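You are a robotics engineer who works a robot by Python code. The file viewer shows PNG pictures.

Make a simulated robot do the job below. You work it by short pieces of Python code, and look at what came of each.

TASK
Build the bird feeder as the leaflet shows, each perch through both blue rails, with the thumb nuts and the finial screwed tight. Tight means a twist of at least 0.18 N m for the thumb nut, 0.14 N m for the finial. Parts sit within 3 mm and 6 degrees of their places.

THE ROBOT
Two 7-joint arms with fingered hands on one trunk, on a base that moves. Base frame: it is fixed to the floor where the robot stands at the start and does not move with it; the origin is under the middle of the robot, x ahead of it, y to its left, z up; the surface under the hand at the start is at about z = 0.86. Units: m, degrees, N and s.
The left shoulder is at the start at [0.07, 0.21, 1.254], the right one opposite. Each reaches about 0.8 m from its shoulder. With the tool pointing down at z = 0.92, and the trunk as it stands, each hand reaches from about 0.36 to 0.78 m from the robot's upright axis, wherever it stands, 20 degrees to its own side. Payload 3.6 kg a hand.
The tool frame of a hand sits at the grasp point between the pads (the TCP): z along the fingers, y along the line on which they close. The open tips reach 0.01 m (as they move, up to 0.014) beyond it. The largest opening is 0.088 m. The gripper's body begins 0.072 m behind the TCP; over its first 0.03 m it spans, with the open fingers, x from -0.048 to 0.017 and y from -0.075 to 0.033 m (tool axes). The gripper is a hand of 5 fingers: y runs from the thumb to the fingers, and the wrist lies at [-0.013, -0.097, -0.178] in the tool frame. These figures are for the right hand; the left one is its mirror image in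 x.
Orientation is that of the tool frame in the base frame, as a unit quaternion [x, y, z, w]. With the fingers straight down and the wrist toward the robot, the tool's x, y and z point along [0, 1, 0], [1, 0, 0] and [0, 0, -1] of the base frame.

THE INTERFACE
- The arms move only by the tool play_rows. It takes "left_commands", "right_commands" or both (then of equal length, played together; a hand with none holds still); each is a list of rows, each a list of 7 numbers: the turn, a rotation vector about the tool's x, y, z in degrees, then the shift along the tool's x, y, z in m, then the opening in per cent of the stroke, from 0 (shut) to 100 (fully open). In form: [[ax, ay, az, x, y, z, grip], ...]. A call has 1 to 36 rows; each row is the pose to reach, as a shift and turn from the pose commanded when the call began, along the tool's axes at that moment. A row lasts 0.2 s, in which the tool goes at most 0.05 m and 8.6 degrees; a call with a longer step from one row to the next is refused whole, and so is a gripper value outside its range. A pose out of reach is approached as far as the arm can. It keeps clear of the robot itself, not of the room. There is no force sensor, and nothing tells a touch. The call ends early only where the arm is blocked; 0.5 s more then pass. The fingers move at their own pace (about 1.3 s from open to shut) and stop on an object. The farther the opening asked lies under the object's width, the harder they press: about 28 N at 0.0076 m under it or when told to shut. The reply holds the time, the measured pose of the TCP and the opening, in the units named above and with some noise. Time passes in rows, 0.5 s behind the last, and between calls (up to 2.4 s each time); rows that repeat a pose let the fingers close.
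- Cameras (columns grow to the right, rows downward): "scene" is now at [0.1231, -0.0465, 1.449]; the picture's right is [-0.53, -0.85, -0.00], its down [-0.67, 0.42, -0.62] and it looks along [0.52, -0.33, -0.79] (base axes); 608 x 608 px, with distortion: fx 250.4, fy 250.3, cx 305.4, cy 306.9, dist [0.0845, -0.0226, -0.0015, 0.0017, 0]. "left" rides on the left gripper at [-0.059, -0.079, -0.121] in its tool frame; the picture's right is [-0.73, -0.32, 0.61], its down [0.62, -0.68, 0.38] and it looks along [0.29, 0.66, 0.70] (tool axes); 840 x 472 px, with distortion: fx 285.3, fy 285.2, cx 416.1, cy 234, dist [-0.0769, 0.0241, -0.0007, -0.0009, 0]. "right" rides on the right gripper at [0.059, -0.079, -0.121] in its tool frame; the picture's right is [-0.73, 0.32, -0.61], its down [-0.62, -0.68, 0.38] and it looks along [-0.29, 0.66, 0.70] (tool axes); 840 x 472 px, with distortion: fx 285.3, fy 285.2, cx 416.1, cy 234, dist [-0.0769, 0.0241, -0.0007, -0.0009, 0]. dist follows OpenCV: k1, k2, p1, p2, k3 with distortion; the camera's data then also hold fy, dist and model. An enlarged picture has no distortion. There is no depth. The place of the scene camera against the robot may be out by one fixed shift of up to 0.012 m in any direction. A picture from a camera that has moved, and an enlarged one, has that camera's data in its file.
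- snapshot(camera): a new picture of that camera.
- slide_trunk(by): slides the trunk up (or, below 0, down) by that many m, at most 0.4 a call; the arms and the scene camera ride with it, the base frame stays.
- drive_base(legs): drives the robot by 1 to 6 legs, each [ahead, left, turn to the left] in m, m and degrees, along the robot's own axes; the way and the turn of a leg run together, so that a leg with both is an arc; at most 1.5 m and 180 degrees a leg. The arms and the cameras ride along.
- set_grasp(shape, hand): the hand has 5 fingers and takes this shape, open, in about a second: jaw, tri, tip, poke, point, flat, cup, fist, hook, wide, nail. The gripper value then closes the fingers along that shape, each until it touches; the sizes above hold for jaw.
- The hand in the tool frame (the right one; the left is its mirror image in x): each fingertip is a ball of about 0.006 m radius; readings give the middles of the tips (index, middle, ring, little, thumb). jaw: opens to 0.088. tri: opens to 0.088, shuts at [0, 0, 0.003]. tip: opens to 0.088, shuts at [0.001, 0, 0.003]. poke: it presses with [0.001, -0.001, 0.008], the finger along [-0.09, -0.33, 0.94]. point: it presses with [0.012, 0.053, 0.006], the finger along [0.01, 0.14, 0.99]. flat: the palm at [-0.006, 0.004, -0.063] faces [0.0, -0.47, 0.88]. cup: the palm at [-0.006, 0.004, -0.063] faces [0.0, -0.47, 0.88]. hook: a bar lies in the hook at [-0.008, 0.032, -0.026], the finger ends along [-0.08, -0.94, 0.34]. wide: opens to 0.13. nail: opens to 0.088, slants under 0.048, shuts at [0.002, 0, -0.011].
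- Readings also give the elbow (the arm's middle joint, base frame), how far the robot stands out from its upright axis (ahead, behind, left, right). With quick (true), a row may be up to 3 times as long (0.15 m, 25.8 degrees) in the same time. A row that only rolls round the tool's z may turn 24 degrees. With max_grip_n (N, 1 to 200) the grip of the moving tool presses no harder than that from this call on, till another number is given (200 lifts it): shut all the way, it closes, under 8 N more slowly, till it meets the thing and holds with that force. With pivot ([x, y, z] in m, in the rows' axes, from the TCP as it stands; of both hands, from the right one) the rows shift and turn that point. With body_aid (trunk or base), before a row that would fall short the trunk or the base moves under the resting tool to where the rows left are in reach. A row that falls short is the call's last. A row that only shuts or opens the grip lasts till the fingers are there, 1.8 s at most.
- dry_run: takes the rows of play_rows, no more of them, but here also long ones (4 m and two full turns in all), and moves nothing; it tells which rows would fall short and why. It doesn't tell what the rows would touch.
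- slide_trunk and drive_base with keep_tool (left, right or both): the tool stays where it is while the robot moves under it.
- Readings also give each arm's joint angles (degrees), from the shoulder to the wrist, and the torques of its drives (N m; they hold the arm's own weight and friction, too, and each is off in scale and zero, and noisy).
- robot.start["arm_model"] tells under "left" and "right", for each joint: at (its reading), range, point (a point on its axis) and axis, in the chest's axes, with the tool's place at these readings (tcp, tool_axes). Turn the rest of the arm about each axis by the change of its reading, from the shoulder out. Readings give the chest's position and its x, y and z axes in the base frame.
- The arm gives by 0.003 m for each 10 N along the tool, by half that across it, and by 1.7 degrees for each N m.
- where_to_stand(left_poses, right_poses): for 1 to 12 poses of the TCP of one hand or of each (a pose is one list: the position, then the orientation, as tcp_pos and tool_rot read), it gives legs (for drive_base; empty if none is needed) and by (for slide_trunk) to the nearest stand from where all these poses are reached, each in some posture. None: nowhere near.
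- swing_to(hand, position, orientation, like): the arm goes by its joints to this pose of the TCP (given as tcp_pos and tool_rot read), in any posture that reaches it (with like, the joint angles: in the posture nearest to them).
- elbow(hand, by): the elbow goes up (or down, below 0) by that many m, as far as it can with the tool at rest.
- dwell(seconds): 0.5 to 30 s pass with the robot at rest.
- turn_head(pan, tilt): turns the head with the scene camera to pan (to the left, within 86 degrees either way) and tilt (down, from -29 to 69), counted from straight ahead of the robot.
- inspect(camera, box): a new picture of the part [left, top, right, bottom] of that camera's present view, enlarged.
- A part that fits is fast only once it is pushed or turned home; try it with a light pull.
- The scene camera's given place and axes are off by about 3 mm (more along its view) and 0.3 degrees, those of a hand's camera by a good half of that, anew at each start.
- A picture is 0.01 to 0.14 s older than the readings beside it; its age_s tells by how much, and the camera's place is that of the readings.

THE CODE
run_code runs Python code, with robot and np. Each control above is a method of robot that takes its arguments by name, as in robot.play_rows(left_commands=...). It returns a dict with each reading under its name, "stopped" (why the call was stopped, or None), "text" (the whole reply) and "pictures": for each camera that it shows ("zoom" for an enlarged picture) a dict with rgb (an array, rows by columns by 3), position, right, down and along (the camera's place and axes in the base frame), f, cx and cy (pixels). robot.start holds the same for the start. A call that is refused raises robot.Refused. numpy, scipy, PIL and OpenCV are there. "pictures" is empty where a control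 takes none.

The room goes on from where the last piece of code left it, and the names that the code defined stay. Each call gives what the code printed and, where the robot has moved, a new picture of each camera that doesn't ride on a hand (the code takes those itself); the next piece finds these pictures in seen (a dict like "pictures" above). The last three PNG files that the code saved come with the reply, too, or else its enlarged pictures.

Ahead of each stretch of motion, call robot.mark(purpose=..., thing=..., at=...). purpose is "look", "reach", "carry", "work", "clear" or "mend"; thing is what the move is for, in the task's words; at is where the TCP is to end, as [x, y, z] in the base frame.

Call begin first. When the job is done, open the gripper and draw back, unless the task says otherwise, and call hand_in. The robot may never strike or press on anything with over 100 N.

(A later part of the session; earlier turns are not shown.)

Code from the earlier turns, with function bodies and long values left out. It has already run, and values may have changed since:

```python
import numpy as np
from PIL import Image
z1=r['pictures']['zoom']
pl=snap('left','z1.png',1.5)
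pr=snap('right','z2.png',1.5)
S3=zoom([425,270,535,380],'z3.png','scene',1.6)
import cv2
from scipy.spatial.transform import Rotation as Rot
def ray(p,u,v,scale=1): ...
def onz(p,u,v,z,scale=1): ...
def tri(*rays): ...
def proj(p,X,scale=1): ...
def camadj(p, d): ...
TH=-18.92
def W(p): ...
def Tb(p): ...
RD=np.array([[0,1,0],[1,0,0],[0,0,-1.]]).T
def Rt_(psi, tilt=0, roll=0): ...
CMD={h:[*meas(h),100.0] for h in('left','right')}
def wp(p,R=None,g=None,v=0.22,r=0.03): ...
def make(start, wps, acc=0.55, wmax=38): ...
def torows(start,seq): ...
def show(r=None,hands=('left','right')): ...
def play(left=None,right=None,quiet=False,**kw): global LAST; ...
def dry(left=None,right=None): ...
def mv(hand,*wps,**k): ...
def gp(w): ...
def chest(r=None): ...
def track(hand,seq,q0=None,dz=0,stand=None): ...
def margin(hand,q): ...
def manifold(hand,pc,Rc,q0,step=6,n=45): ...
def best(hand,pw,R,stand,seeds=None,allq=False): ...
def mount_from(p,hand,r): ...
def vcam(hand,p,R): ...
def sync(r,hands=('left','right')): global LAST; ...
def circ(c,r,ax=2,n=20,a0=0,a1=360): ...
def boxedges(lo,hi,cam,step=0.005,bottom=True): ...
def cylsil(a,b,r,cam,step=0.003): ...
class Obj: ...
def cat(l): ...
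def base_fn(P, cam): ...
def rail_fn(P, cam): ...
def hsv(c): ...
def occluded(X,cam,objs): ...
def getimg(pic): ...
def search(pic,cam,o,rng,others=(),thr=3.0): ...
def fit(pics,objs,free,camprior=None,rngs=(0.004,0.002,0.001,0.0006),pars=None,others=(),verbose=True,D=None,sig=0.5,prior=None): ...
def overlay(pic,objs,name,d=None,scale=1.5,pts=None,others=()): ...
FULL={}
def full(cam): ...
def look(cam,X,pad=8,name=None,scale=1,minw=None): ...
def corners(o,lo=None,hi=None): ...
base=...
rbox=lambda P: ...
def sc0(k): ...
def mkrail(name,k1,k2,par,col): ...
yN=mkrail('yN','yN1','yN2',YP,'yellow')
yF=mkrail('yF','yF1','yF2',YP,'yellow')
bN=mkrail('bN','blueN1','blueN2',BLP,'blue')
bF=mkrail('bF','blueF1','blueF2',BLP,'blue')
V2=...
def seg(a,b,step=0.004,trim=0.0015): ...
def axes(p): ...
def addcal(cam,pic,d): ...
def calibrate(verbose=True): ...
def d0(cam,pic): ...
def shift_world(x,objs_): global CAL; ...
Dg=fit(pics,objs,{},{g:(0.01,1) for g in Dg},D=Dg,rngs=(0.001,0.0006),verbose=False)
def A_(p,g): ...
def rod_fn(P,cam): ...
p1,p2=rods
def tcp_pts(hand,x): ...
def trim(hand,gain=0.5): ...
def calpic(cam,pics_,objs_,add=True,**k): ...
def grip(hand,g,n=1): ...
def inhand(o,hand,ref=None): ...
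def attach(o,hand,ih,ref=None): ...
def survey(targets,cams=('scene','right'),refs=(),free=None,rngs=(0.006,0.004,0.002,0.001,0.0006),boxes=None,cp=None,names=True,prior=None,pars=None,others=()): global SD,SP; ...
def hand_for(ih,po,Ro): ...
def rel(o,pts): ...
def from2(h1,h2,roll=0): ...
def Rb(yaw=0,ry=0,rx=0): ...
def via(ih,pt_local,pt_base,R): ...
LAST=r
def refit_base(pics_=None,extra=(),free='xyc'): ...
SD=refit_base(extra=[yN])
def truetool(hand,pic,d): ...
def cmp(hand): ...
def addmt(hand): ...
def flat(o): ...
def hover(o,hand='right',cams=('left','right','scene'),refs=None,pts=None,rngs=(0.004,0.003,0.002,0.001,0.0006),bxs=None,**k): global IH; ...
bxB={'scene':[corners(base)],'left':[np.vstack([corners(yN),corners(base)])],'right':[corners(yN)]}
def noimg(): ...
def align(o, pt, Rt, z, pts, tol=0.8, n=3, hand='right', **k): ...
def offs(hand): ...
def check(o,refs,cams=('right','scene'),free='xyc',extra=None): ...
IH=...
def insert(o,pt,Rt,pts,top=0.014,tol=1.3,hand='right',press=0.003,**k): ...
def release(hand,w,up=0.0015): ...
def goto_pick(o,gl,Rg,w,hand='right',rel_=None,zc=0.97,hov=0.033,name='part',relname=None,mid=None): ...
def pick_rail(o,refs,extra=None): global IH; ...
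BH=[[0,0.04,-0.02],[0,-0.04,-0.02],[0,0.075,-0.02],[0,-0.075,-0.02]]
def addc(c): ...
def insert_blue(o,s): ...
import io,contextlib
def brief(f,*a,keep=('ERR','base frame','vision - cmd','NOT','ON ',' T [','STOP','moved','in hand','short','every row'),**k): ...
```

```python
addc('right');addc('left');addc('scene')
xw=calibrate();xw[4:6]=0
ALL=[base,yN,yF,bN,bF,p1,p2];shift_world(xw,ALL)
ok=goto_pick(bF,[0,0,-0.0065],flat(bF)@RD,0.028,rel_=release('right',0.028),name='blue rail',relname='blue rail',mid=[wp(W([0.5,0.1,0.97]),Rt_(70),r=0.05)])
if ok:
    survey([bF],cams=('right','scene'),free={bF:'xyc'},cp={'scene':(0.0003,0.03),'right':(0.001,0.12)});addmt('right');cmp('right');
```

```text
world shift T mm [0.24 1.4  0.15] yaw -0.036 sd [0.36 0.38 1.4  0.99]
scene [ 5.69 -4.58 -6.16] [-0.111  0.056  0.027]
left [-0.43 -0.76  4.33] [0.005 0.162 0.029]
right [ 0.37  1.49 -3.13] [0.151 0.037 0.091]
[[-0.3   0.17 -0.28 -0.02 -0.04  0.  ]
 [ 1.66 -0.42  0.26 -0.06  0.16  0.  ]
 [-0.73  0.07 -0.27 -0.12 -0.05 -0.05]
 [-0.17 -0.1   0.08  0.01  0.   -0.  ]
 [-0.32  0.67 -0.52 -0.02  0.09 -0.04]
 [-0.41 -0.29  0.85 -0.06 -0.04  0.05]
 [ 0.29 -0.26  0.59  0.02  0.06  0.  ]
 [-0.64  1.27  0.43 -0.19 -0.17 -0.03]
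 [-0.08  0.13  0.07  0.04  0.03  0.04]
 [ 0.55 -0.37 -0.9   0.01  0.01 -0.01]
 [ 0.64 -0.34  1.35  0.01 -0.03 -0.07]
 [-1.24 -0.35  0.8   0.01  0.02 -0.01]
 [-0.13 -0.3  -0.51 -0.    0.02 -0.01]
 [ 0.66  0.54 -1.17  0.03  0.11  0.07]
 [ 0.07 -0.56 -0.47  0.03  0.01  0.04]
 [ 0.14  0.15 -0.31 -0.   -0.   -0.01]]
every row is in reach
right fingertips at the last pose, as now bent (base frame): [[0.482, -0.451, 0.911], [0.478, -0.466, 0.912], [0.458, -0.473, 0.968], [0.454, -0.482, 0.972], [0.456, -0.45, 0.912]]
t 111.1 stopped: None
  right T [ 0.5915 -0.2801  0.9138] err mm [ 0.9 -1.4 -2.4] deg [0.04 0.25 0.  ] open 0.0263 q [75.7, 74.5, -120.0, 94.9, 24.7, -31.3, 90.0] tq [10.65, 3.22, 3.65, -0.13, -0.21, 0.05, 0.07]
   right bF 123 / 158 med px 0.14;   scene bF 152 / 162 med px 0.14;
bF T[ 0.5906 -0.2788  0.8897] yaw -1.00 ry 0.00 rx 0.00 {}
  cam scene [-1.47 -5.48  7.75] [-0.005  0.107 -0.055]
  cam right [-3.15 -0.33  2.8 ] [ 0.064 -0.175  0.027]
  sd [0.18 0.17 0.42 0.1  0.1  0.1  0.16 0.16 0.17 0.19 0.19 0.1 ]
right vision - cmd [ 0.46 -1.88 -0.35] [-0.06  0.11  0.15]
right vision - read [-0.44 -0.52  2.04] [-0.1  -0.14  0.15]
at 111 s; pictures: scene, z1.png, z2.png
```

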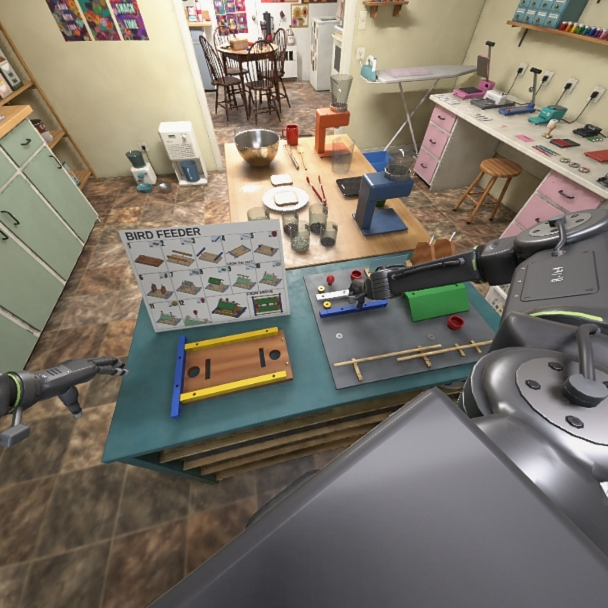

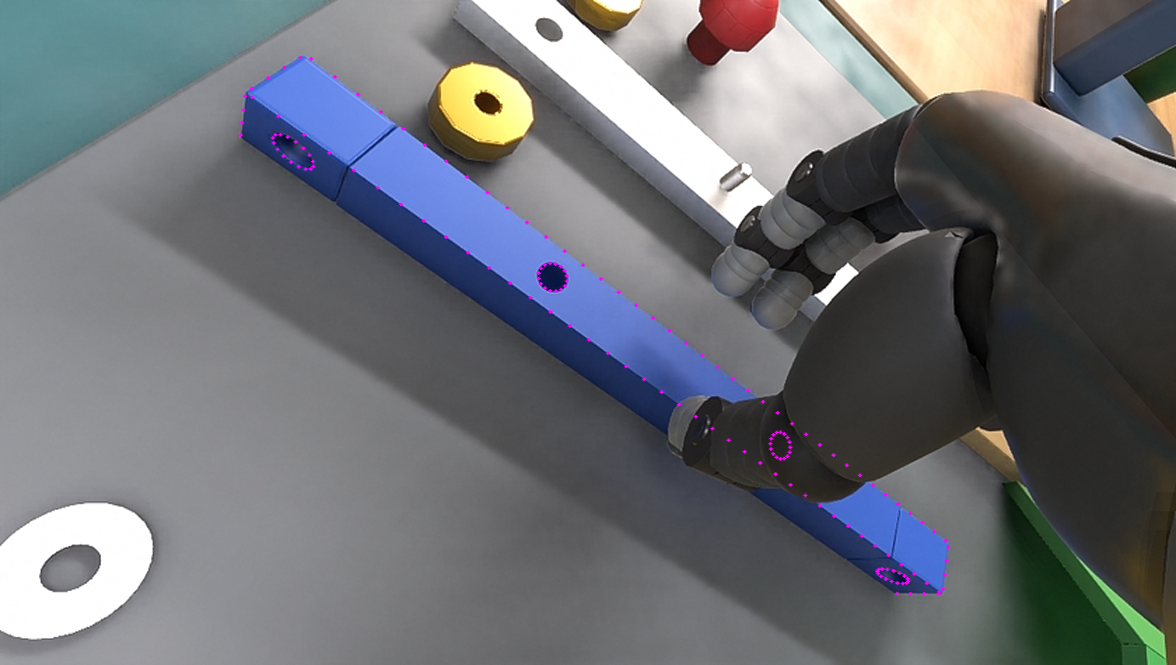

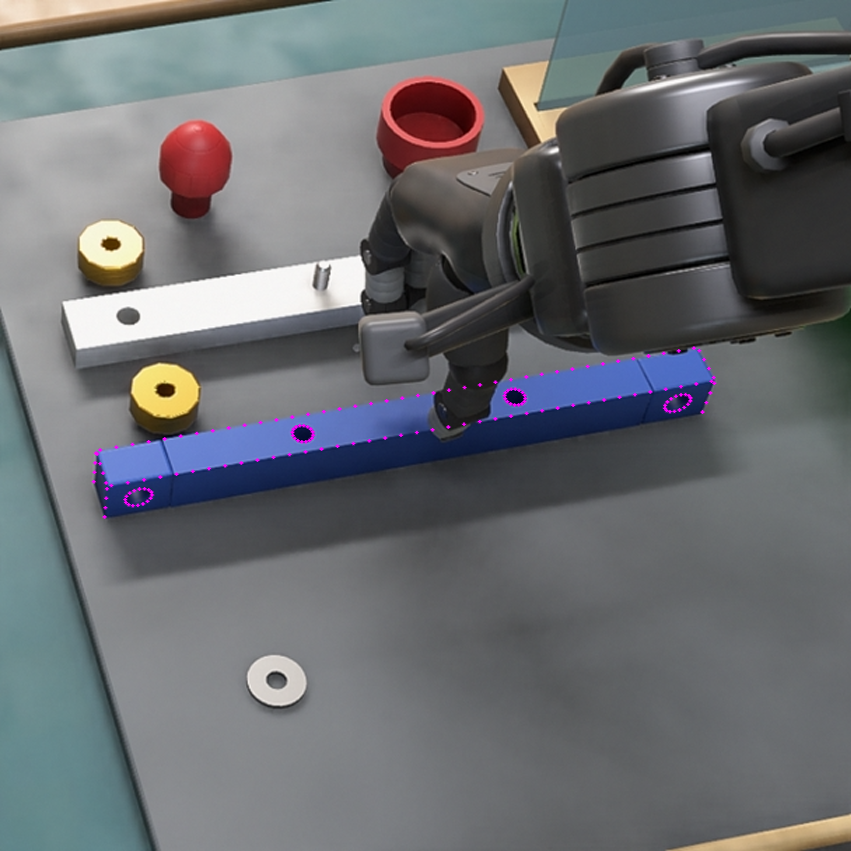

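```python
keepSP=(SP,SD)
def refit_all(os_,cams=('scene','left'),fr='xyc'):
    survey([base]+os_,cams=cams,free={base:'xyc',**{o:fr for o in os_}},boxes={c:[np.vstack([corners(base)]+[corners(o) for o in os_])] for c in cams},cp={c:((0.0003,0.03) if c=='scene' else (0.001,0.12)) for c in cams},names=False,rngs=(0.002,0.001,0.0006))
    for o in os_: print(o.name,'in base frame',(base.loc(o.p)*1000).round(2),Rot.from_matrix(base.R.T@o.R).as_euler('ZYX',degrees=True).round(2))
for o in(yN,yF,bN): o.R=flat(o);o.p[2]=base.p[2]+0.02
brief(refit_all,[yN,yF,bN],keep=('base',))
SP,SD=keepSP
if brief(pick_rail,bF,[]):
    RB=Rb(90);pH,RH=hand_for(IH,base.w([0,-0.1425,0.02+0.027]),RB);p0=CMD['right'][0]
    seq=mv('right',wp(p0+[0,0,0.065],v=0.12,r=0.035),wp(W([0.49,-0.13,0.955]),Rt_(70),r=0.05),wp([*pH[:2],0.955],RH,r=0.025),wp(pH,v=0.08),acc=0.4)
    r=dry(right=seq)
    if 'every row' in r['text']:
        robot.mark(purpose='carry',thing='blue rail',at=(pH-[0,0,0.027]).tolist())
        r=play(right=seq);bF.par['bot']=1
        hover(bF,pts=BH,refs=[base,yN,yF],rngs=(0.006,0.004,0.003,0.002,0.001,0.0006))
```

```text
scene base 186 / 296 med px 0.15;   scene yN 183 / 183 med px 0.11;   scene yF 183 / 183 med px 0.09;   scene bN 185 / 205 med px 0.15;   left base 181 / 299 med px 0.26;   left yN 177 / 191 med px 0.12;   left yF 149 / 191 med px 0.08;   left bN 201 / 205 med px 0.17;
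base T[0.4835 0.1131 0.8783] yaw -0.10 ry 0.00 rx 0.00 {}
yN in base frame [73.15 -0.68 20.  ] [-0.03  0.    0.  ]
yF in base frame [-72.13  -0.08  20.  ] [0.12 0.   0.  ]
bN in base frame [  0.01 142.53  20.  ] [89.83  0.    0.  ]
moved mm 1.3 matched 0.8
right vision - cmd [ 0.55  0.88 -0.6 ] [0.02 0.13 0.08]
  right T [ 0.5915 -0.2756  0.8825] err mm [ 1.4  1.3 -1. ] deg [ 0.04  0.25 -0.03] open 0.0121 q [70.9, 69.9, -120.4, 89.8, 17.9, -29.1, 98.8] tq [11.99, 5.04, 3.2, -0.24, -0.17, -0.09, 0.01]
every row is in reach
right fingertips at the last pose, as now bent (base frame): [[0.445, -0.171, 0.914], [0.46, -0.175, 0.915], [0.465, -0.199, 0.97], [0.473, -0.203, 0.975], [0.444, -0.196, 0.916]]
t 119.0 stopped: None
  right T [ 0.4828 -0.0278  0.9189] err mm [-1.3  0.8 -0.5] deg [0.24 0.29 0.15] open 0.0122 q [72.9, 56.0, -113.4, 99.5, 103.6, -20.6, -43.8] tq [14.66, 3.45, 3.91, 1.33, 0.08, 0.31, -0.05]
   left bF 61 / 197 med px 0.26;   left base 181 / 299 med px 0.25;   left yN 177 / 191 med px 0.11;   left yF 149 / 191 med px 0.10;   right bF 154 / 197 med px 0.20;   right base 122 / 296 med px 0.21;   right yN 56 / 191 med px 0.13;   right yF 36 / 93 med px 0.17;   scene bF 57 / 87 med px 0.16;   scene base 140 / 296 med px 0.13;   scene yN 161 / 183 med px 0.12;   scene yF 183 / 183 med px 0.10;
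bF T[ 0.4846 -0.0312  0.9265] yaw 90.70 ry -1.72 rx 1.15 {}
base T[0.4835 0.1131 0.8783] yaw -0.10 ry 0.00 rx 0.00 {}
yN T[0.5566 0.1123 0.8983] yaw -0.14 ry 0.00 rx 0.00 {}
yF T[0.4113 0.1132 0.8983] yaw 0.01 ry 0.00 rx 0.00 {}
  cam left [ 2.64 -2.11 -2.61] [-0.018  0.165 -0.028]
  cam right [-1.73 -4.02  2.67] [0.143 0.075 0.041]
  cam scene [-1.35 -5.3   7.64] [-0.014  0.13  -0.062]
  sd [0.04 0.04 0.06 2.29 0.63 0.43 0.1  0.08 0.15 0.32 0.38 0.21]
right vision - cmd [-1.89  0.62  0.3 ] [0.2  0.18 0.11]
right vision - read [-0.54 -0.19  0.77] [-0.04 -0.11 -0.04]
bF in hand [-0.6 -2.4 -7.2] [3.61 0.08 1.18]
bF in base frame mm [[-38.99, -144.3, 29.05], [40.99, -143.12, 27.44], [-73.98, -144.81, 29.75], [75.98, -142.61, 26.74]]
at 119 s; pictures: scene, z1.png, z2.png, z3.png
```

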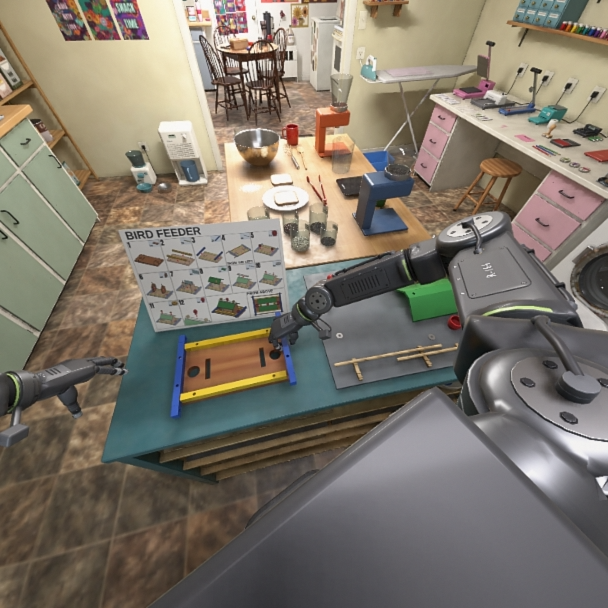

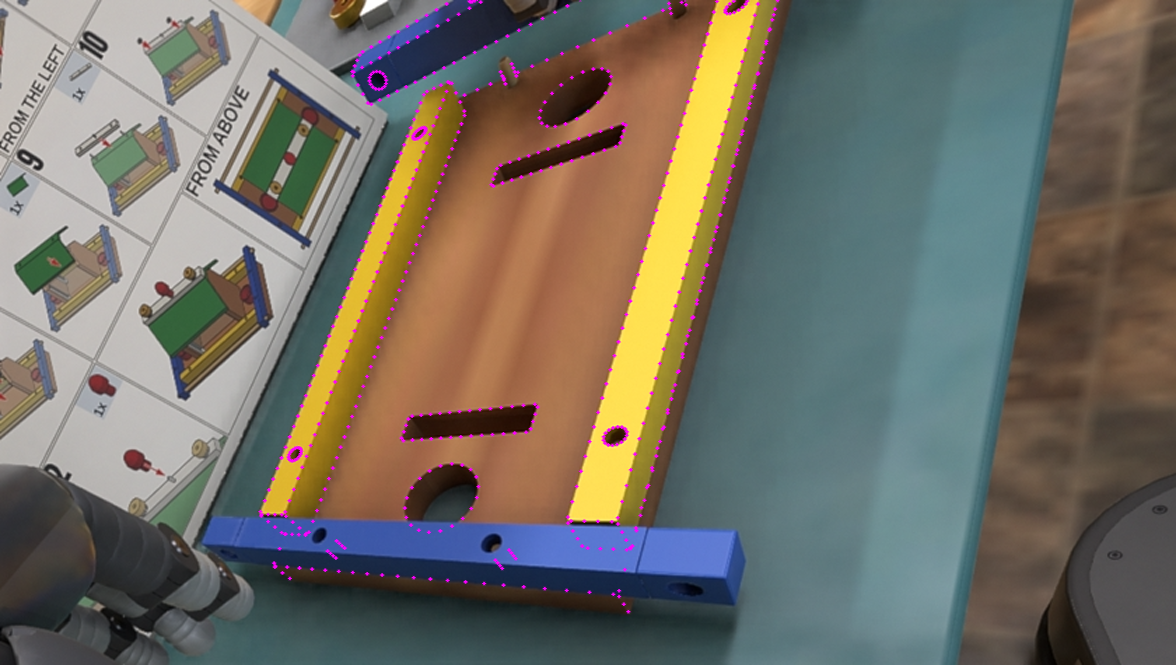

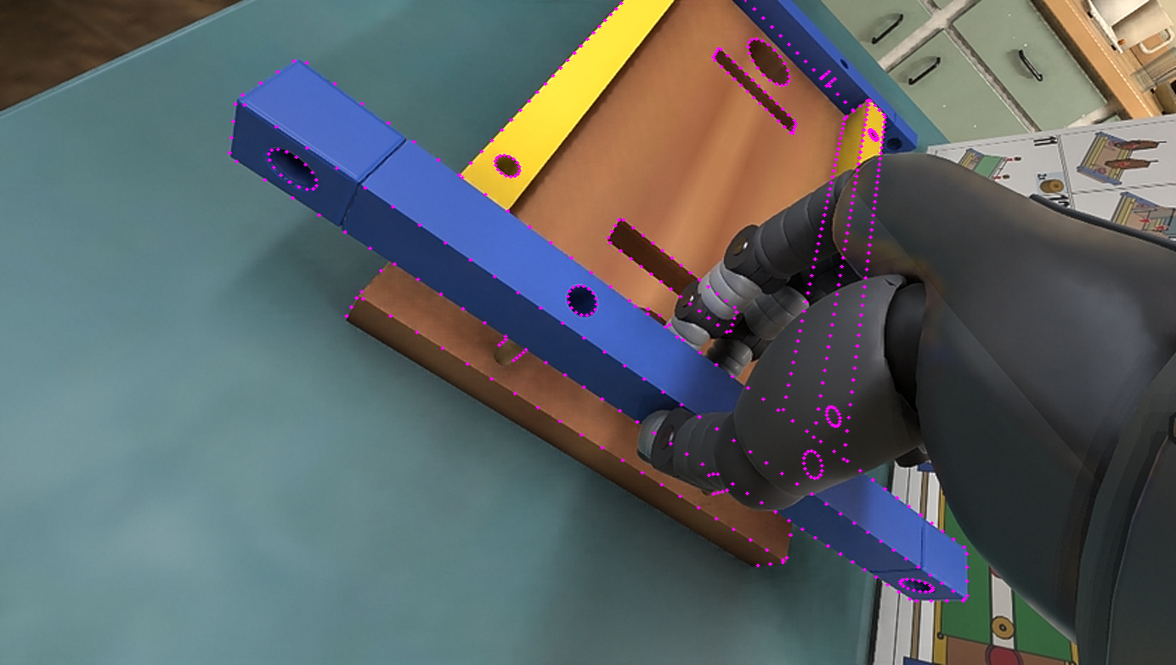

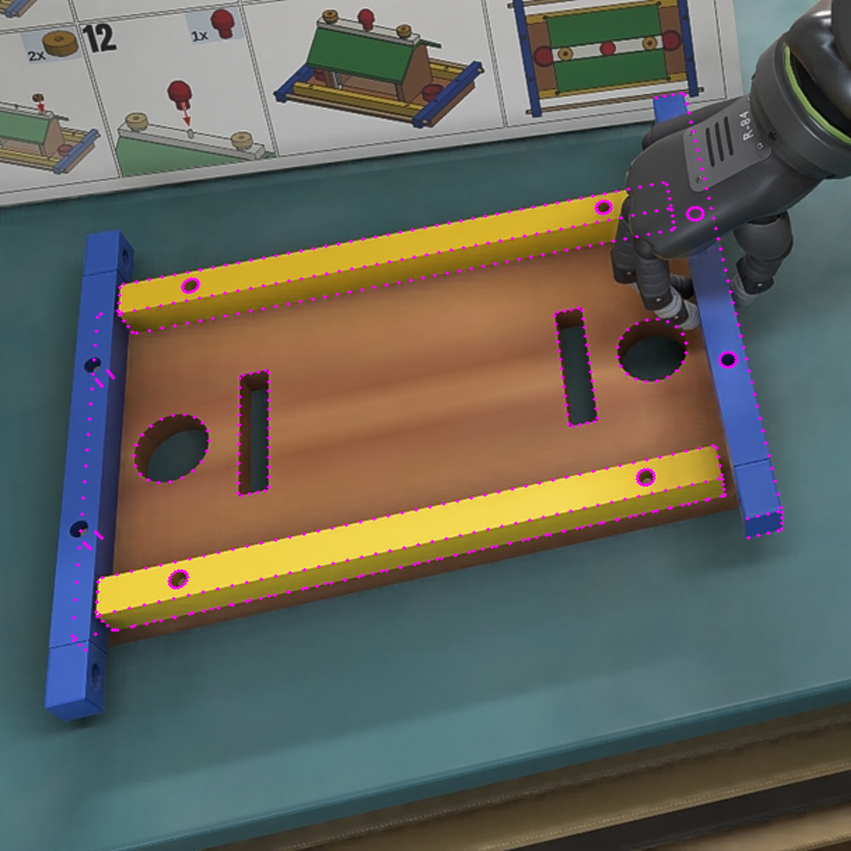

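```python
def insert_blue(o,s,vv=0.1429):
    RB=Rb(90);pt=np.array([0,s*vv,0.02]);k=dict(refs=[base,yN,yF,bN])
    if not align(o,pt,RB,0.0225,BH,tol=0.8,**k): return False
    addc('right')
    a=hand_for(IH,base.w(pt+[0,0,0.021]),RB);b=hand_for(IH,base.w(pt+[0,0,0.0165]),RB)
    play(right=mv('right',wp(*a,v=0.008,r=0),wp(*b,v=0.01),wmax=4),quiet=True)
    x=hover(o,pts=BH,names=False,**k)
    if x[:,2].max()>19.2: print('ON YELLOW');return False
    pt[1]=s*0.1422
    a=hand_for(IH,base.w(pt+[0,0,0.0145]),RB);b=hand_for(IH,base.w(pt+[0,0,0.010]),RB)
    play(right=mv('right',wp(*a,v=0.008,r=0),wp(*b,v=0.01),wmax=4),quiet=True)
    x=hover(o,pts=BH,names=False,rngs=(0.005,0.003,0.002,0.001,0.0006),**k)
    if x[:2,2].max()>12.4: print('NOT IN');return False
    play(right=mv('right',wp(CMD['right'][0]-[0,0,x[:,2].mean()/1000+0.003],v=0.02)))
    o.p=base.w([0,s*0.142,0.02]);o.R=RB
    survey([o],cams=('left','right','scene'),refs=k['refs'],boxes={'scene':[corners(base)],'left':[corners(base)],'right':[corners(o)]},cp={c:(0.001,0.12) for c in bxB},names=False,rngs=(0.003,0.002,0.001,0.0006));rel(o,BH)
    return True
print(brief(insert_blue,bF,-1));noimg()
```

```text
right vision - cmd [-1.56  1.12 -1.23] [ 0.17  0.09 -0.07]
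bF in hand [-0.5 -1.7 -5.5] [ 3.09  1.03 -0.1 ]
bF in base frame mm [[-39.56, -142.18, 19.92], [40.41, -142.9, 21.7], [-74.55, -141.86, 19.14], [75.4, -143.22, 22.48]]
ERR [0.84 0.41 1.13 0.51]
right vision - cmd [-0.62  0.7  -1.04] [-0.08 -0.19  0.1 ]
bF in hand [-1.6 -1.9 -5.3] [5.58 1.09 1.39]
bF in base frame mm [[-39.34, -144.95, 23.27], [40.56, -141.48, 21.25], [-74.29, -146.47, 24.16], [75.52, -139.96, 20.36]]
ERR [2.16 1.52 3.64 2.98]
right vision - cmd [-1.41  0.14 -1.24] [-0.02  0.25  0.04]
bF in hand [-0.9 -2.6 -5.2] [3.94 0.89 0.73]
bF in base frame mm [[-40.53, -142.28, 22.02], [39.43, -144.56, 22.9], [-75.51, -141.29, 21.63], [74.42, -145.56, 23.28]]
ERR [0.81 1.76 1.69 2.72]
False
at 123 s; pictures: scene, z1.png
```

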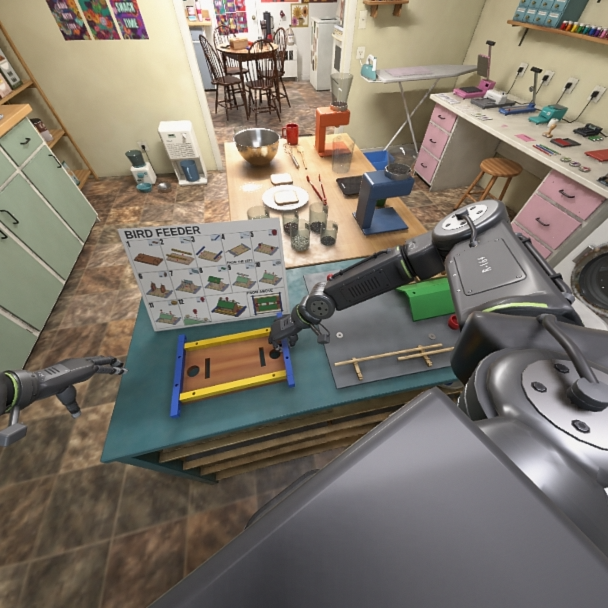

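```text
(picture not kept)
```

```python
RB=Rb(90);k=dict(refs=[base,yN,yF,bN])
a=hand_for(IH,base.w([0,-0.1448,0.02+0.022]),RB);b=hand_for(IH,base.w([0,-0.1448,0.02+0.017]),RB);c=hand_for(IH,base.w([0,-0.1418,0.02+0.016]),RB)
play(right=mv('right',wp(*a,v=0.01,r=0.001),wp(*b,v=0.012,r=0.001),wp(*c,v=0.008),wmax=5),quiet=True)
x=brief(hover,bF,pts=BH,names=False,**k)
if x[:,2].max()<19 and np.abs(x[:2,1]+142).max()<1.3:
    b=hand_for(IH,base.w([0,-0.142,0.02+0.010]),RB);a=hand_for(IH,base.w([0,-0.142,0.02+0.0148]),RB)
    play(right=mv('right',wp(a[0],v=0.008,r=0),wp(b[0],v=0.01)),quiet=True)
    x=brief(hover,bF,pts=BH,names=False,rngs=(0.005,0.003,0.002,0.001,0.0006),**k)
    if x[:2,2].max()<12.4:
        play(right=mv('right',wp(CMD['right'][0]-[0,0,x[:,2].mean()/1000+0.003],v=0.02)))
        bF.p=base.w([0,-0.142,0.02]);bF.R=RB
        brief(survey,[bF],cams=('left','right','scene'),refs=k['refs'],boxes={'scene':[corners(base)],'left':[corners(base)],'right':[corners(bF)]},cp={c:(0.001,0.12) for c in bxB},names=False,rngs=(0.003,0.002,0.001,0.0006));rel(bF,BH)
noimg()
```

```text
right vision - cmd [-1.52 -0.63 -1.02] [-0.17  0.28 -0.02]
bF in hand [-0.8 -3.5 -5.6] [4.59 0.76 1.37]
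bF in base frame mm [[-40.46, -143.18, 16.75], [39.53, -142.27, 15.87], [-75.45, -143.58, 17.14], [74.53, -141.87, 15.48]]
right vision - cmd [-1.6   0.12 -1.16] [-0.21  0.34 -0.06]
bF in hand [-0.5 -2.2 -5.2] [3.82 3.45 0.83]
bF in base frame mm [[-40.1, -141.4, 9.76], [39.9, -141.62, 9.62], [-75.1, -141.31, 9.83], [74.9, -141.72, 9.56]]
t 128.2 stopped: None
  right T [ 0.484  -0.0252  0.89  ] err mm [ 1.2 -0.  -0. ] deg [-0.13  0.25  0.  ] open 0.012 q [72.5, 52.4, -117.4, 96.2, 101.2, -16.1, -40.5] tq [13.93, 2.47, 2.94, 0.69, 0.01, 0.16, 0.0]
bF in base frame mm [[-39.23, -141.61, -0.04], [40.77, -141.86, -0.13], [-74.23, -141.5, 0.0], [75.77, -141.96, -0.17]]
at 128 s; pictures: scene, z1.png
```

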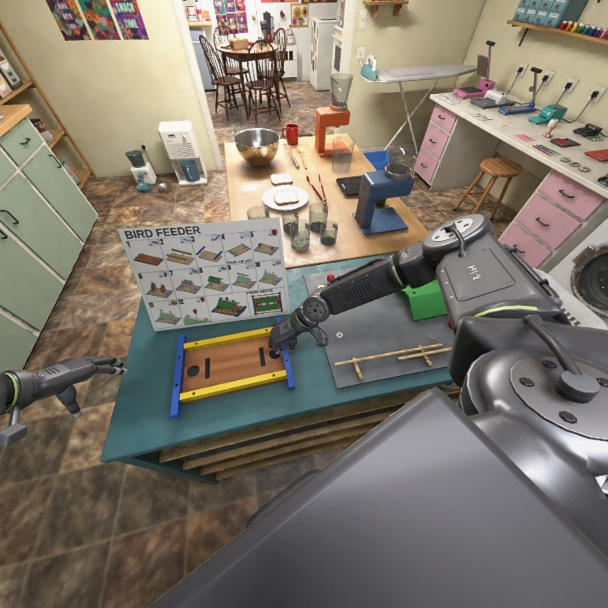

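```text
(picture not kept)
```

```python
full('right')
zf=look('right',tcp_pts('right',[[0.012,0.06,-0.06],[0.012,0.03,0.0],[0.012,-0.04,-0.04],[0.0,-0.03,0.01],[0,0,0.015]]),pad=10)
def toolgrid(pic,hand,x,name,scale=1.5):
    cam=camadj(pic,SD[hand]);p,R=truetool(hand,pic,SD[hand])
    im=cv2.resize(pic['rgb'].astype(np.uint8),None,fx=scale,fy=scale,interpolation=cv2.INTER_CUBIC)
    for y in np.arange(-0.04,0.061,0.01):
        a,b=proj(cam,p+np.array([[x,y,-0.05],[x,y,0.01]])@R.T,scale);cv2.line(im,tuple(a.astype(int)),tuple(b.astype(int)),(0,255,0),1);cv2.putText(im,'y%d'%round(y*1000),tuple(b.astype(int)),0,0.45,(255,255,255),1)
    for z in np.arange(-0.05,0.011,0.01):
        a,b=proj(cam,p+np.array([[x,-0.04,z],[x,0.06,z]])@R.T,scale);cv2.line(im,tuple(a.astype(int)),tuple(b.astype(int)),(255,255,0),1);cv2.putText(im,'z%d'%round(z*1000),tuple(b.astype(int)),0,0.45,(255,255,255),1)
    Image.fromarray(im).save(name)
toolgrid(zf,'right',0.007,'z1.png')
full('scene');zs=look('scene',tcp_pts('right',[[0,0.05,-0.06],[0,-0.05,-0.06],[0,0,0.02]]),pad=15)
cam=camadj(zs,SD['scene']);p,R=truetool('right',zf,SD['right']);im=cv2.resize(zs['rgb'].astype(np.uint8),None,fx=1.6,fy=1.6,interpolation=cv2.INTER_CUBIC)
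for y in np.arange(-0.04,0.051,0.01):
    a,b=proj(cam,p+np.array([[0.004,y,-0.05],[0.004,y,0.01]])@R.T,1.6);cv2.line(im,tuple(a.astype(int)),tuple(b.astype(int)),(0,255,0),1);cv2.putText(im,'%d'%round(y*1000),tuple(b.astype(int)),0,0.45,(255,255,255),1)
for z in np.arange(-0.05,0.011,0.01):
    a,b=proj(cam,p+np.array([[0.004,-0.04,z],[0.004,0.05,z]])@R.T,1.6);cv2.line(im,tuple(a.astype(int)),tuple(b.astype(int)),(255,255,0),1);cv2.putText(im,'z%d'%round(z*1000),tuple(b.astype(int)),0,0.45,(255,255,255),1)
Image.fromarray(im).save('z2.png');print(LAST['right_fingertips'])
print('table edges',[Tb(onz(camadj(FULL['scene'],SD['scene']),*uv,0.862)) for uv in[(100,461),(133,300),(524,352)]])
```

```text
[[0.0087, 0.0089, 0.0044], [-0.0068, 0.0106, 0.003], [-0.021, -0.0052, -0.0527], [-0.0301, -0.0069, -0.0567], [0.0002, -0.014, 0.0025]]
table edges [array([0.3227, 0.4153, 0.862 ]), array([0.8032, 0.4331, 0.862 ]), array([ 0.3412, -0.7003,  0.862 ])]
at 128 s; pictures: z1.png, z2.png
```

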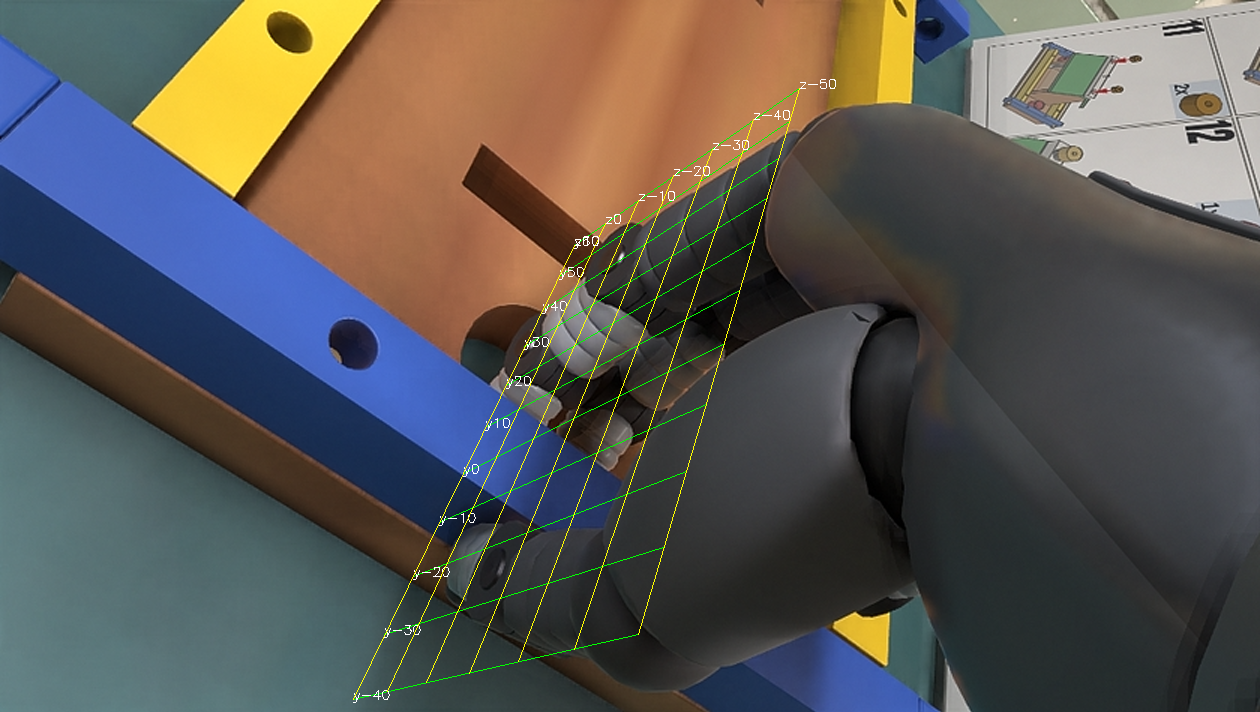

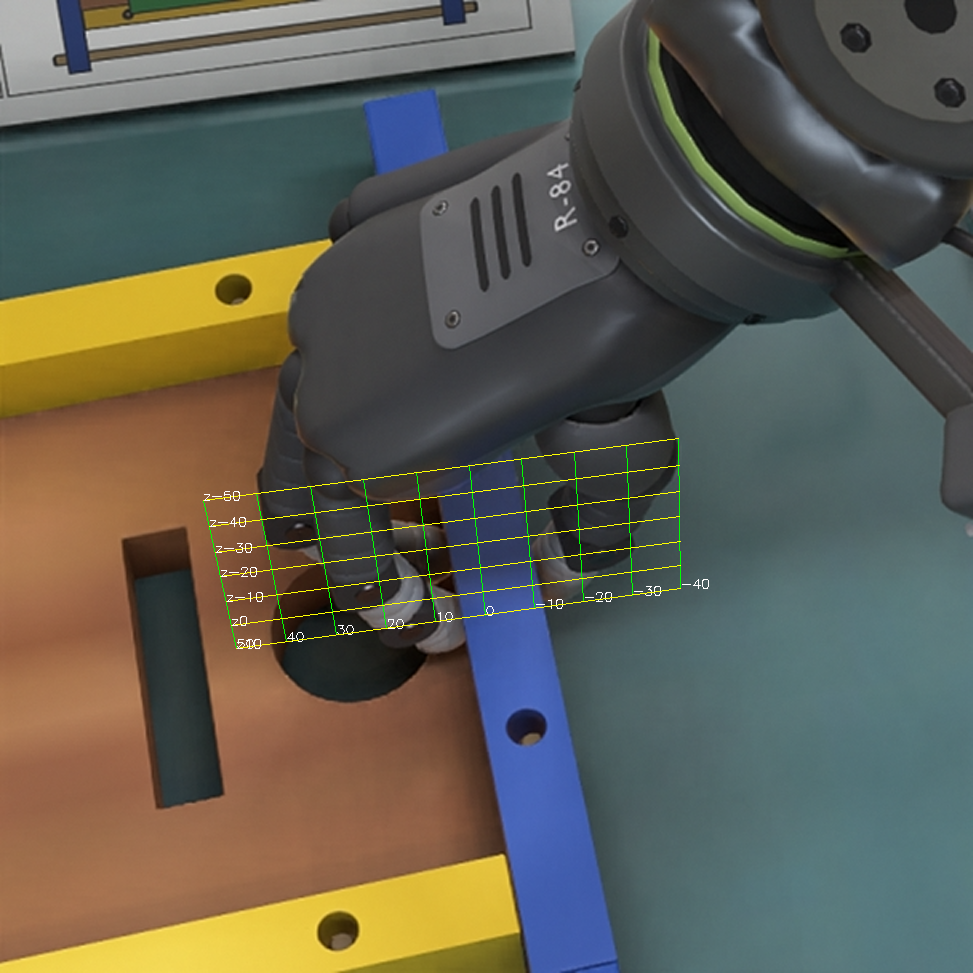

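```python
cr=camadj(zf,SD['right']);cs=camadj(zs,SD['scene'])
for nm,a,b in[('DIP',(517,352),(394,630)),('PIP',(613,258),(368,597)),('thumbIP',(492,566),(563,515))]:
    x,e=tri(ray(cr,*a,1.5),ray(cs,*b,1.6));print(nm,(R.T@(x-p)*1000).round(1),e)
o_,d_=ray(cs,303,530,1.6);o_=R.T@(o_-p);d_=R.T@d_
for xx in(0,-0.014): print('mid PIP',o_+d_*(xx-o_[0])/d_[0])
# leaflet plane
c0=camadj(robot.start['pictures']['scene'],Dg['s0'])
tl=tri(ray(A_(z1,'s0'),22,150),ray(A_(V2['left'],'l2'),0,0))[0] if False else None
tr,e=tri(ray(A_(z1,'s0'),535,110),ray(camadj(pl,Dg['l0']),946,-8,1.5));print('leaflet top right',Tb(tr),e)
tr,e=tri(ray(A_(z1,'s0'),535,110),ray(camadj(pr,Dg['r0']),611,57,1.5));print('leaflet top right',Tb(tr),e)
print('bottom',Tb(onz(A_(z1,'s0'),574,432,0.862)),Tb(onz(A_(z1,'s0'),139,487,0.862)))
for roll in(30,-20): print(roll,Tb(Rt_(0,0,roll)@np.array([-0.013,-0.097,-0.178])))
```

```text
DIP [11.8 18.1 -2.1] [0.0008 0.0008]
PIP [ 16.3  21.9 -28.3] [0.0007 0.0007]
thumbIP [ -1.7 -18.1  -6.9] [0.0047 0.0047]
mid PIP [ 0.      0.0331 -0.0269]
mid PIP [-0.014   0.0343 -0.0021]
leaflet top right [ 0.752  -0.0767  1.1311] [0.0047 0.0047]
leaflet top right [ 0.7761 -0.0815  1.1246] [0.0012 0.0012]
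bottom [ 0.6267 -0.0738  0.862 ] [0.6537 0.349  0.862 ]
30 [ 0.005  -0.013   0.2027]
-20 [-0.152  -0.013   0.1341]
at 128 s; pictures: none, as the robot has not moved
```

```python
def st(u,v,hd,z): p=W([u,v,0]);return (p[0],p[1],TH+hd,z)
tests=[('right','nearIn',(0.3815,0.15,0.891),(0,0,-22)),('right','nearEnd',(0.3815,0.0,0.891),(0,0,-22)),('right','farIn',(0.5855,0.15,0.891),(0,0,20)),('right','farEnd',(0.5855,0.0,0.891),(0,0,20)),
('left','near0',(0.3815,0.43,0.891),(0,0,0)),('left','near1',(0.3815,0.285,0.891),(0,0,0)),('left','far0',(0.5855,0.43,0.891),(0,0,0)),('left','far1',(0.5855,0.285,0.891),(0,0,0)),('left','far0r',(0.5855,0.43,0.891),(0,0,-15)),
('right','p1',(0.406,-0.316,0.887),(0,0,0)),('right','p2',(0.386,-0.49,0.887),(0,0,0))]
for s_ in[st(0,0,18.92,1.334),st(0,0,18.92,1.26),st(-0.04,0.05,0,1.3),st(-0.04,0.1,8,1.3)]:
    print(np.round(s_,2))
    for h,nm,p_,a in tests:
        q,m=best(h,W(p_),Rt_(*a),s_);print('  ',h,nm,None if q is None else q.round(0),round(m,1))
```

```text
[0.   0.   0.   1.33]
   right nearIn [ -9.  -9. -42.  93. -67. -66.  71.] 13.6
   right nearEnd [-27.   5. -28. 116. -58. -54.  64.] 27.1
   right farIn [  72.    3. -112.   41.   76.  -54.   70.] 25.9
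   right farEnd [ 30. -18.  24.  73. -28. -78.   3.] 2.9
   left near0 [ 44.  60. -79.  94.  41. -30.  36.] 49.8
   left near1 [  64.   47. -111.  108.   15.  -46.   81.] 35.3
   left far0 None -1
   left far1 [  70.   14. -111.   51.   61.  -26.   44.] 35.8
   left far0r [ 41.  14. -21.  40.  51. -30. -34.] 24.6
   right p1 [-36.  14.  32. 118.  29. -55.  -1.] 25.9
   right p2 [-39.  25.  51.  93.  63. -51. -31.] 27.1
[0.   0.   0.   1.26]
   right nearIn [-11. -12. -43. 106. -65. -72.  57.] 9.5
   right nearEnd [-33.  -7. -23. 130. -53. -52.  41.] 13.9
   right farIn [  86.    7. -122.   57.   87.  -55.   76.] 24.6
   right farEnd [  89.   34. -120.   84.   73.  -54.   79.] 26.6
   left near0 [ 51.  66. -78. 105.  48. -38.  34.] 39.1
   left near1 [ 62.  53. -96. 119.  26. -55.  67.] 25.2
   left far0 [  79.   26. -113.   46.  102.  -26.    1.] 31.1
   left far1 [  75.   22. -101.   65.   57.  -38.   44.] 42.7
   left far0r [ 43.  26. -38.  59.  48. -36.  -7.] 44.3
   right p1 [-37.  17.  38. 130.  33. -67.   4.] 14.0
   right p2 [-43.  26.  59. 104.  63. -61. -24.] 20.3
[ -0.02   0.06 -18.92   1.3 ]
   right nearIn [ -0.  -8. -52.  93. -53. -64.  59.] 14.9
   right nearEnd [-13.   7. -34. 114. -39. -53.  44.] 28.1
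   right farIn None -1
   right farEnd [  78.    1. -121.   37.   96.  -48.   42.] 21.7
   left near0 [ 39.  81. -80. 110.  23. -32.  69.] 33.7
   left near1 [ 48.  64. -91. 121.  13. -57.  83.] 23.5
   left far0 [  69.   48. -101.   60.   71.  -25.   28.] 45.4
   left far1 [  69.   39. -100.   72.   44.  -38.   61.] 42.7
   left far0r [ 58.  54. -90.  69.  21. -17.  69.] 54.1
   right p1 [ -2.  64. -25. 106.  34. -43.  39.] 37.6
   right p2 [  7.  81. -42.  81.  93. -17. -10.] 63.0
[ -0.01   0.11 -10.92   1.3 ]
   right nearIn [-10.  -2. -39. 107. -52. -60.  54.] 20.8
   right nearEnd [-26.   1. -12. 123. -29. -42.  29.] 21.4
   right farIn [  78.   -3. -127.   33.  101.  -49.   50.] 18.1
   right farEnd [  78.   26. -113.   60.   80.  -49.   52.] 31.8
   left near0 [ 41.  65. -76. 111.  25. -45.  61.] 33.4
   left near1 [  78.   40. -124.  115.   17.  -59.  102.] 22.1
   left far0 [  71.   32. -103.   55.   67.  -28.   34.] 40.4
   left far1 [  71.   20. -104.   62.   48.  -39.   61.] 41.8
   left far0r [ 62.  38. -93.  66.  22. -22.  68.] 50.8
   right p1 [-31.  53.  15. 103.  46. -43.  14.] 35.5
   right p2 [-27.  57.  25.  70.  86. -43. -35.] 38.3
at 128 s; pictures: none, as the robot has not moved
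```

```python
tests=[('n0',(0.3815,0.38,0.891),(0,0,-20)),('n2',(0.3815,0.2,0.891),(0,0,-22)),('n3',(0.3815,0.0,0.891),(0,0,-22)),('f0',(0.5855,0.38,0.891),(0,0,0)),('f2',(0.5855,0.2,0.891),(0,0,20)),('f3',(0.5855,0.0,0.891),(0,0,20)),('p1',(0.405,-0.377,0.887),(0,0,0))]
def best2(hand,pw,R,stand):
    Q=best(hand,pw,R,stand,allq=True,seeds=[[10,20,0,90,10,-60,10],[70,20,-110,80,40,-50,80]])
    if not isinstance(Q,list): return '  none  '
    lo=[margin(hand,q).min() for q in Q if q[2]>-60];hi=[margin(hand,q).min() for q in Q if q[2]<=-60]
    return '%3.0f/%3.0f '%(max(lo,default=-1),max(hi,default=-1))
print([t[0] for t in tests])
for u,v,z in[(0,0.2,1.334),(0,0.26,1.334),(-0.04,0.22,1.334),(-0.04,0.26,1.3),(0,0.23,1.28)]:
    print(u,v,z,*[best2('right',W(p_),Rt_(*a),st(u,v,18.92,z)) for nm,p_,a in tests])
cS=A_(S3,'s0');print([Tb(onz(cS,*uv,0.8788,1.6)) for uv in[(418,513),(497,618),(564,485),(644,588),(180,720),(75,545)]])
```

```text
['n0', 'n2', 'n3', 'f0', 'f2', 'f3', 'p1']
0 0.2 1.334  10/ -1   27/ -1   20/  9   15/ 24    8/ 31   22/ 37   30/ -1 
0 0.26 1.334  16/ -1   23/ -1   21/ 12   15/ 25   10/ 32   28/ 41   31/ -1 
-0.04 0.22 1.334  14/ -1   29/  1   23/ 15   20/ 26   13/ 33   24/ 40   35/ -1 
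-0.04 0.26 1.3  14/ -1   19/ -1   19/ 15   14/ 27    9/ 31   23/ 37   31/ -1 
0 0.23 1.28  11/ -1   14/ -1   10/  6    8/ 23    2/ 27   20/ 34   25/ -1 
[array([ 0.4008, -0.5249,  0.8788]), array([ 0.3629, -0.5251,  0.8788]), array([ 0.3998, -0.5749,  0.8788]), array([ 0.3621, -0.5741,  0.8788]), array([ 0.3539, -0.4159,  0.8788]), array([ 0.4141, -0.4172,  0.8788])]
at 128 s; pictures: none, as the robot has not moved
```

```python
seq=release('right',0.028);seq+=make(seq[-1],[wp(seq[-1][0]+W([0,-0.02,0.085]),g=gp(0.022),v=0.15)])
seq=release('right',0.028);seq+=make(seq[-1],[wp(seq[-1][0]+[0,0,0.03],v=0.12,r=0.015),wp(seq[-1][0]+W([-0.01,-0.05,0.09]),Rt_(75),g=gp(0.022),v=0.2)])
robot.mark(purpose='clear',thing='blue rail',at=seq[-1][0].tolist());play(right=seq,quiet=True)
p2.R=flat(p2);p2.p=W([0.386,-0.4945,0.8832])
def swing(hand,p,R,like):
    global LAST
    r=robot.swing_to(hand=hand,position=list(map(float,p)),orientation=Rot.from_matrix(R).as_quat().tolist(),like=list(map(float,like)))
    LAST=r;CMD[hand]=[np.array(p),R,CMD[hand][2]];show(r,[hand]);return r
g2=p2.w([0,-0.054,0.0027])
robot.mark(purpose='reach',thing='perch',at=g2.tolist())
swing('right',g2+[0,0,0.07],flat(p2)@RD,[-39,25,51,93,63,-51,-31])
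p1.boxes=p2.boxes=lambda P:[([-P['r']*.7,-P['l'],-P['r']*.7],[P['r']*.7,P['l'],P['r']*.7])]
brief(refit_all,[yN,yF,bN,bF],keep=('base frame','base T'))
survey([p2,p1],cams=('right','scene'),free={p2:'xyzac',p1:'xyc'},boxes={'right':[corners(p2)],'scene':[np.vstack([corners(p1),corners(p2)])]},cp={'scene':(0.0003,0.03),'right':(0.0008,0.1)},rngs=(0.004,0.002,0.001,0.0006));addmt('right');cmp('right');
```

```text
t 135.8 stopped: None
  right T [ 0.3847 -0.5483  0.9565] err mm [-0.8  0.2  0.6] deg [0.32 0.05 0.15] open 0.0211 q [-45.1, 32.5, 61.1, 91.4, 72.6, -57.9, -32.5] tq [-5.31, 11.6, 3.72, 3.06, 0.12, 0.22, 0.05]
base T[0.4836 0.1134 0.8783] yaw -0.10 ry 0.00 rx 0.00 {}
yN in base frame [73.02  0.44 20.  ] [-0.03  0.    0.  ]
yF in base frame [-72.14   0.04  20.  ] [0.11 0.   0.  ]
bN in base frame [ -0.01 142.53  20.  ] [89.84  0.    0.  ]
bF in base frame [   0.79 -141.58   19.92] [89.92  0.04  0.07]
   right p2 138 / 138 med px 0.19;   right p1 57 / 138 med px 0.19;   scene p2 135 / 138 med px 0.24;   scene p1 136 / 138 med px 0.32;
p2 T[ 0.3861 -0.4941  0.8822] yaw -0.24 ry 0.01 rx 1.35 {}
p1 T[ 0.4065 -0.3148  0.8837] yaw -1.39 ry 0.00 rx 0.01 {}
  cam scene [-1.56 -5.47  7.65] [ 0.005  0.123 -0.061]
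  cam right [-2.46 -0.46  2.28] [ 0.068 -0.199  0.015]
  sd [0.17 0.23 0.21 1.34 0.64 0.16 0.2  0.46 0.1  0.1  0.1  0.16]
right vision - cmd [-0.09 -0.65  0.78] [0.25 0.02 0.14]
right vision - read [ 0.67 -0.85  0.18] [-0.07 -0.03 -0.01]
at 136 s; pictures: scene, z1.png, z2.png
```

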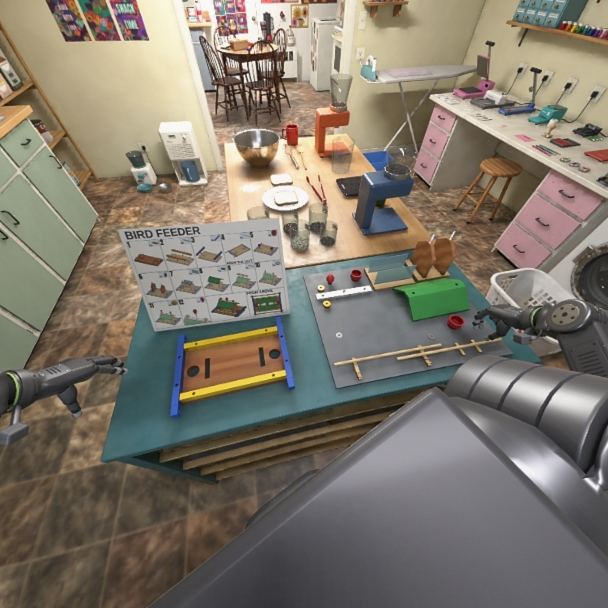

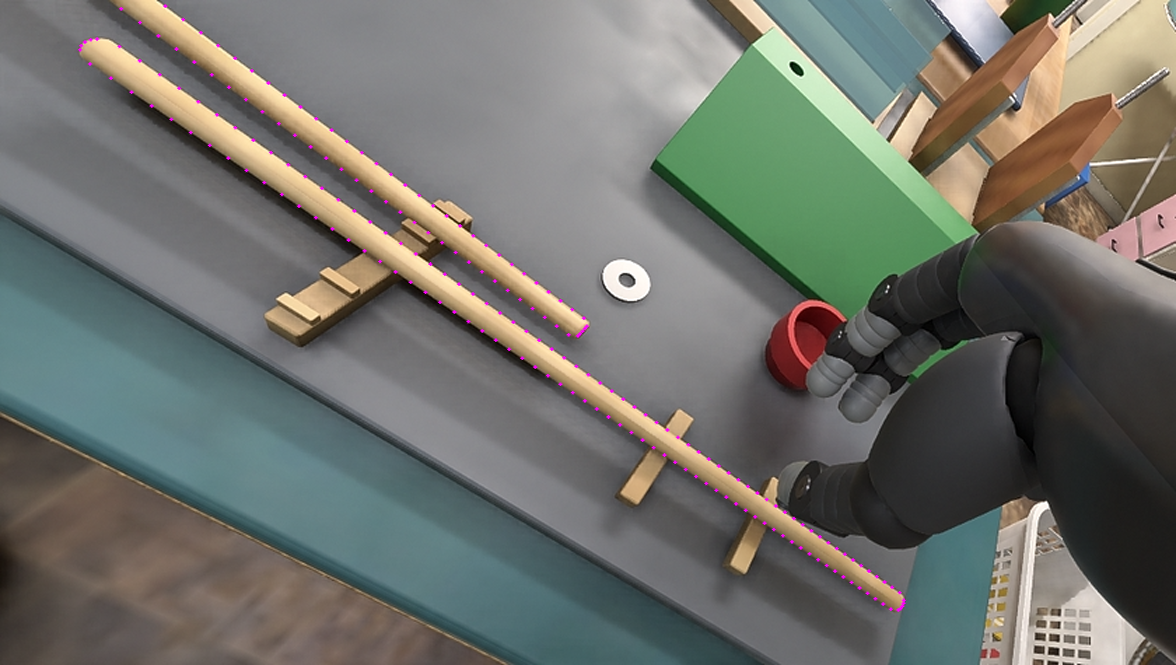

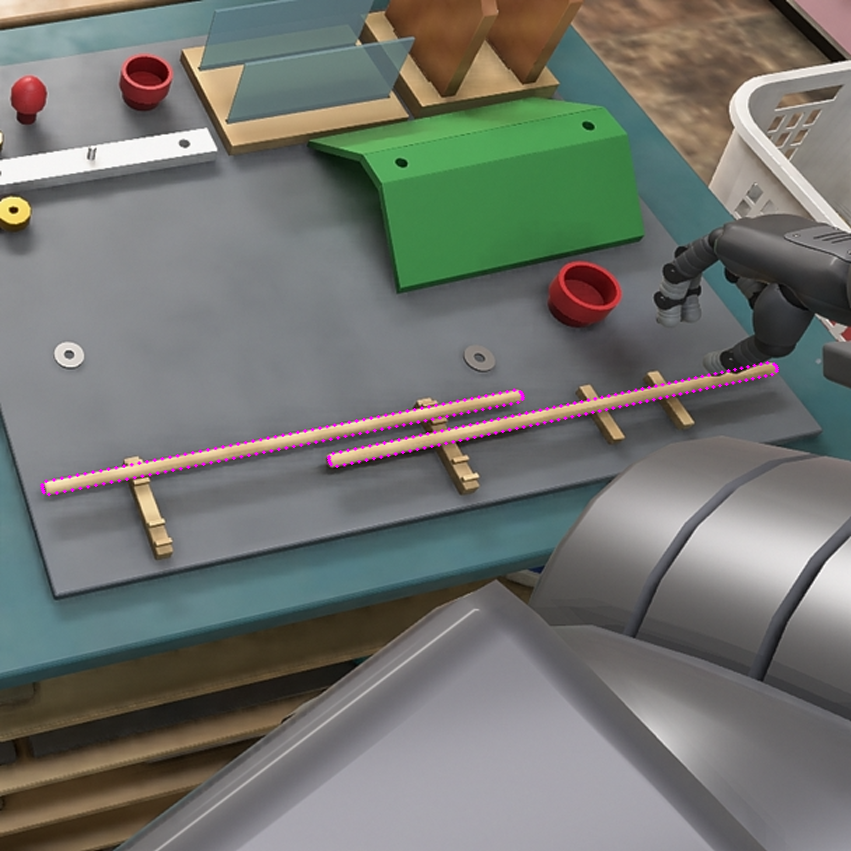

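```python
addc('right')
cr=camadj(SP[0][0],SD['right']);print([Tb(onz(cr,*uv,0.8765,1.4)) for uv in[(682,414),(634,492),(738,561)]])
off=offs('right');Rg=p2.R@RD;Rg=flat(p2)@RD
g2=p2.w([0,-0.0545,0])+[0,0,0.0028]
play(right=mv('right',wp(g2-off+[0,0,0.02],Rg,gp(0.02),v=0.1,r=0.0),wp(g2-off,v=0.04)))
ok=brief(check,p2,[p1],free='xyzac',extra=corners(p1));cmp('right');inhand(p2,'right',truetool('right',SP[0][0],SD['right']))
overlay(SP[0][0],[p2],'z1.png',SD['right'],scale=1.4);print(ok)
```

```text
[array([ 0.4016, -0.5243,  0.8765]), array([ 0.3661, -0.5253,  0.8765]), array([ 0.3648, -0.574 ,  0.8765])]
t 137.5 stopped: None
  right T [ 0.3852 -0.5474  0.8832] err mm [-0.8  0.5  0.3] deg [ 0.32  0.05 -0.22] open 0.0198 q [-38.1, 31.1, 53.6, 80.0, 72.6, -51.1, -42.0] tq [-3.5, 11.73, 3.18, 2.88, 0.2, 0.3, -0.02]
moved mm 0.4 matched 0.76
right vision - cmd [-0.46 -0.23  1.04] [ 0.31  0.07 -0.18]
right vision - read [ 0.35 -0.75  0.75] [-0.01  0.02  0.04]
p2 in hand [53.7  0.1  2.2] [ 0.04 -0.07  0.76]
True
at 138 s; pictures: scene, z1.png
```

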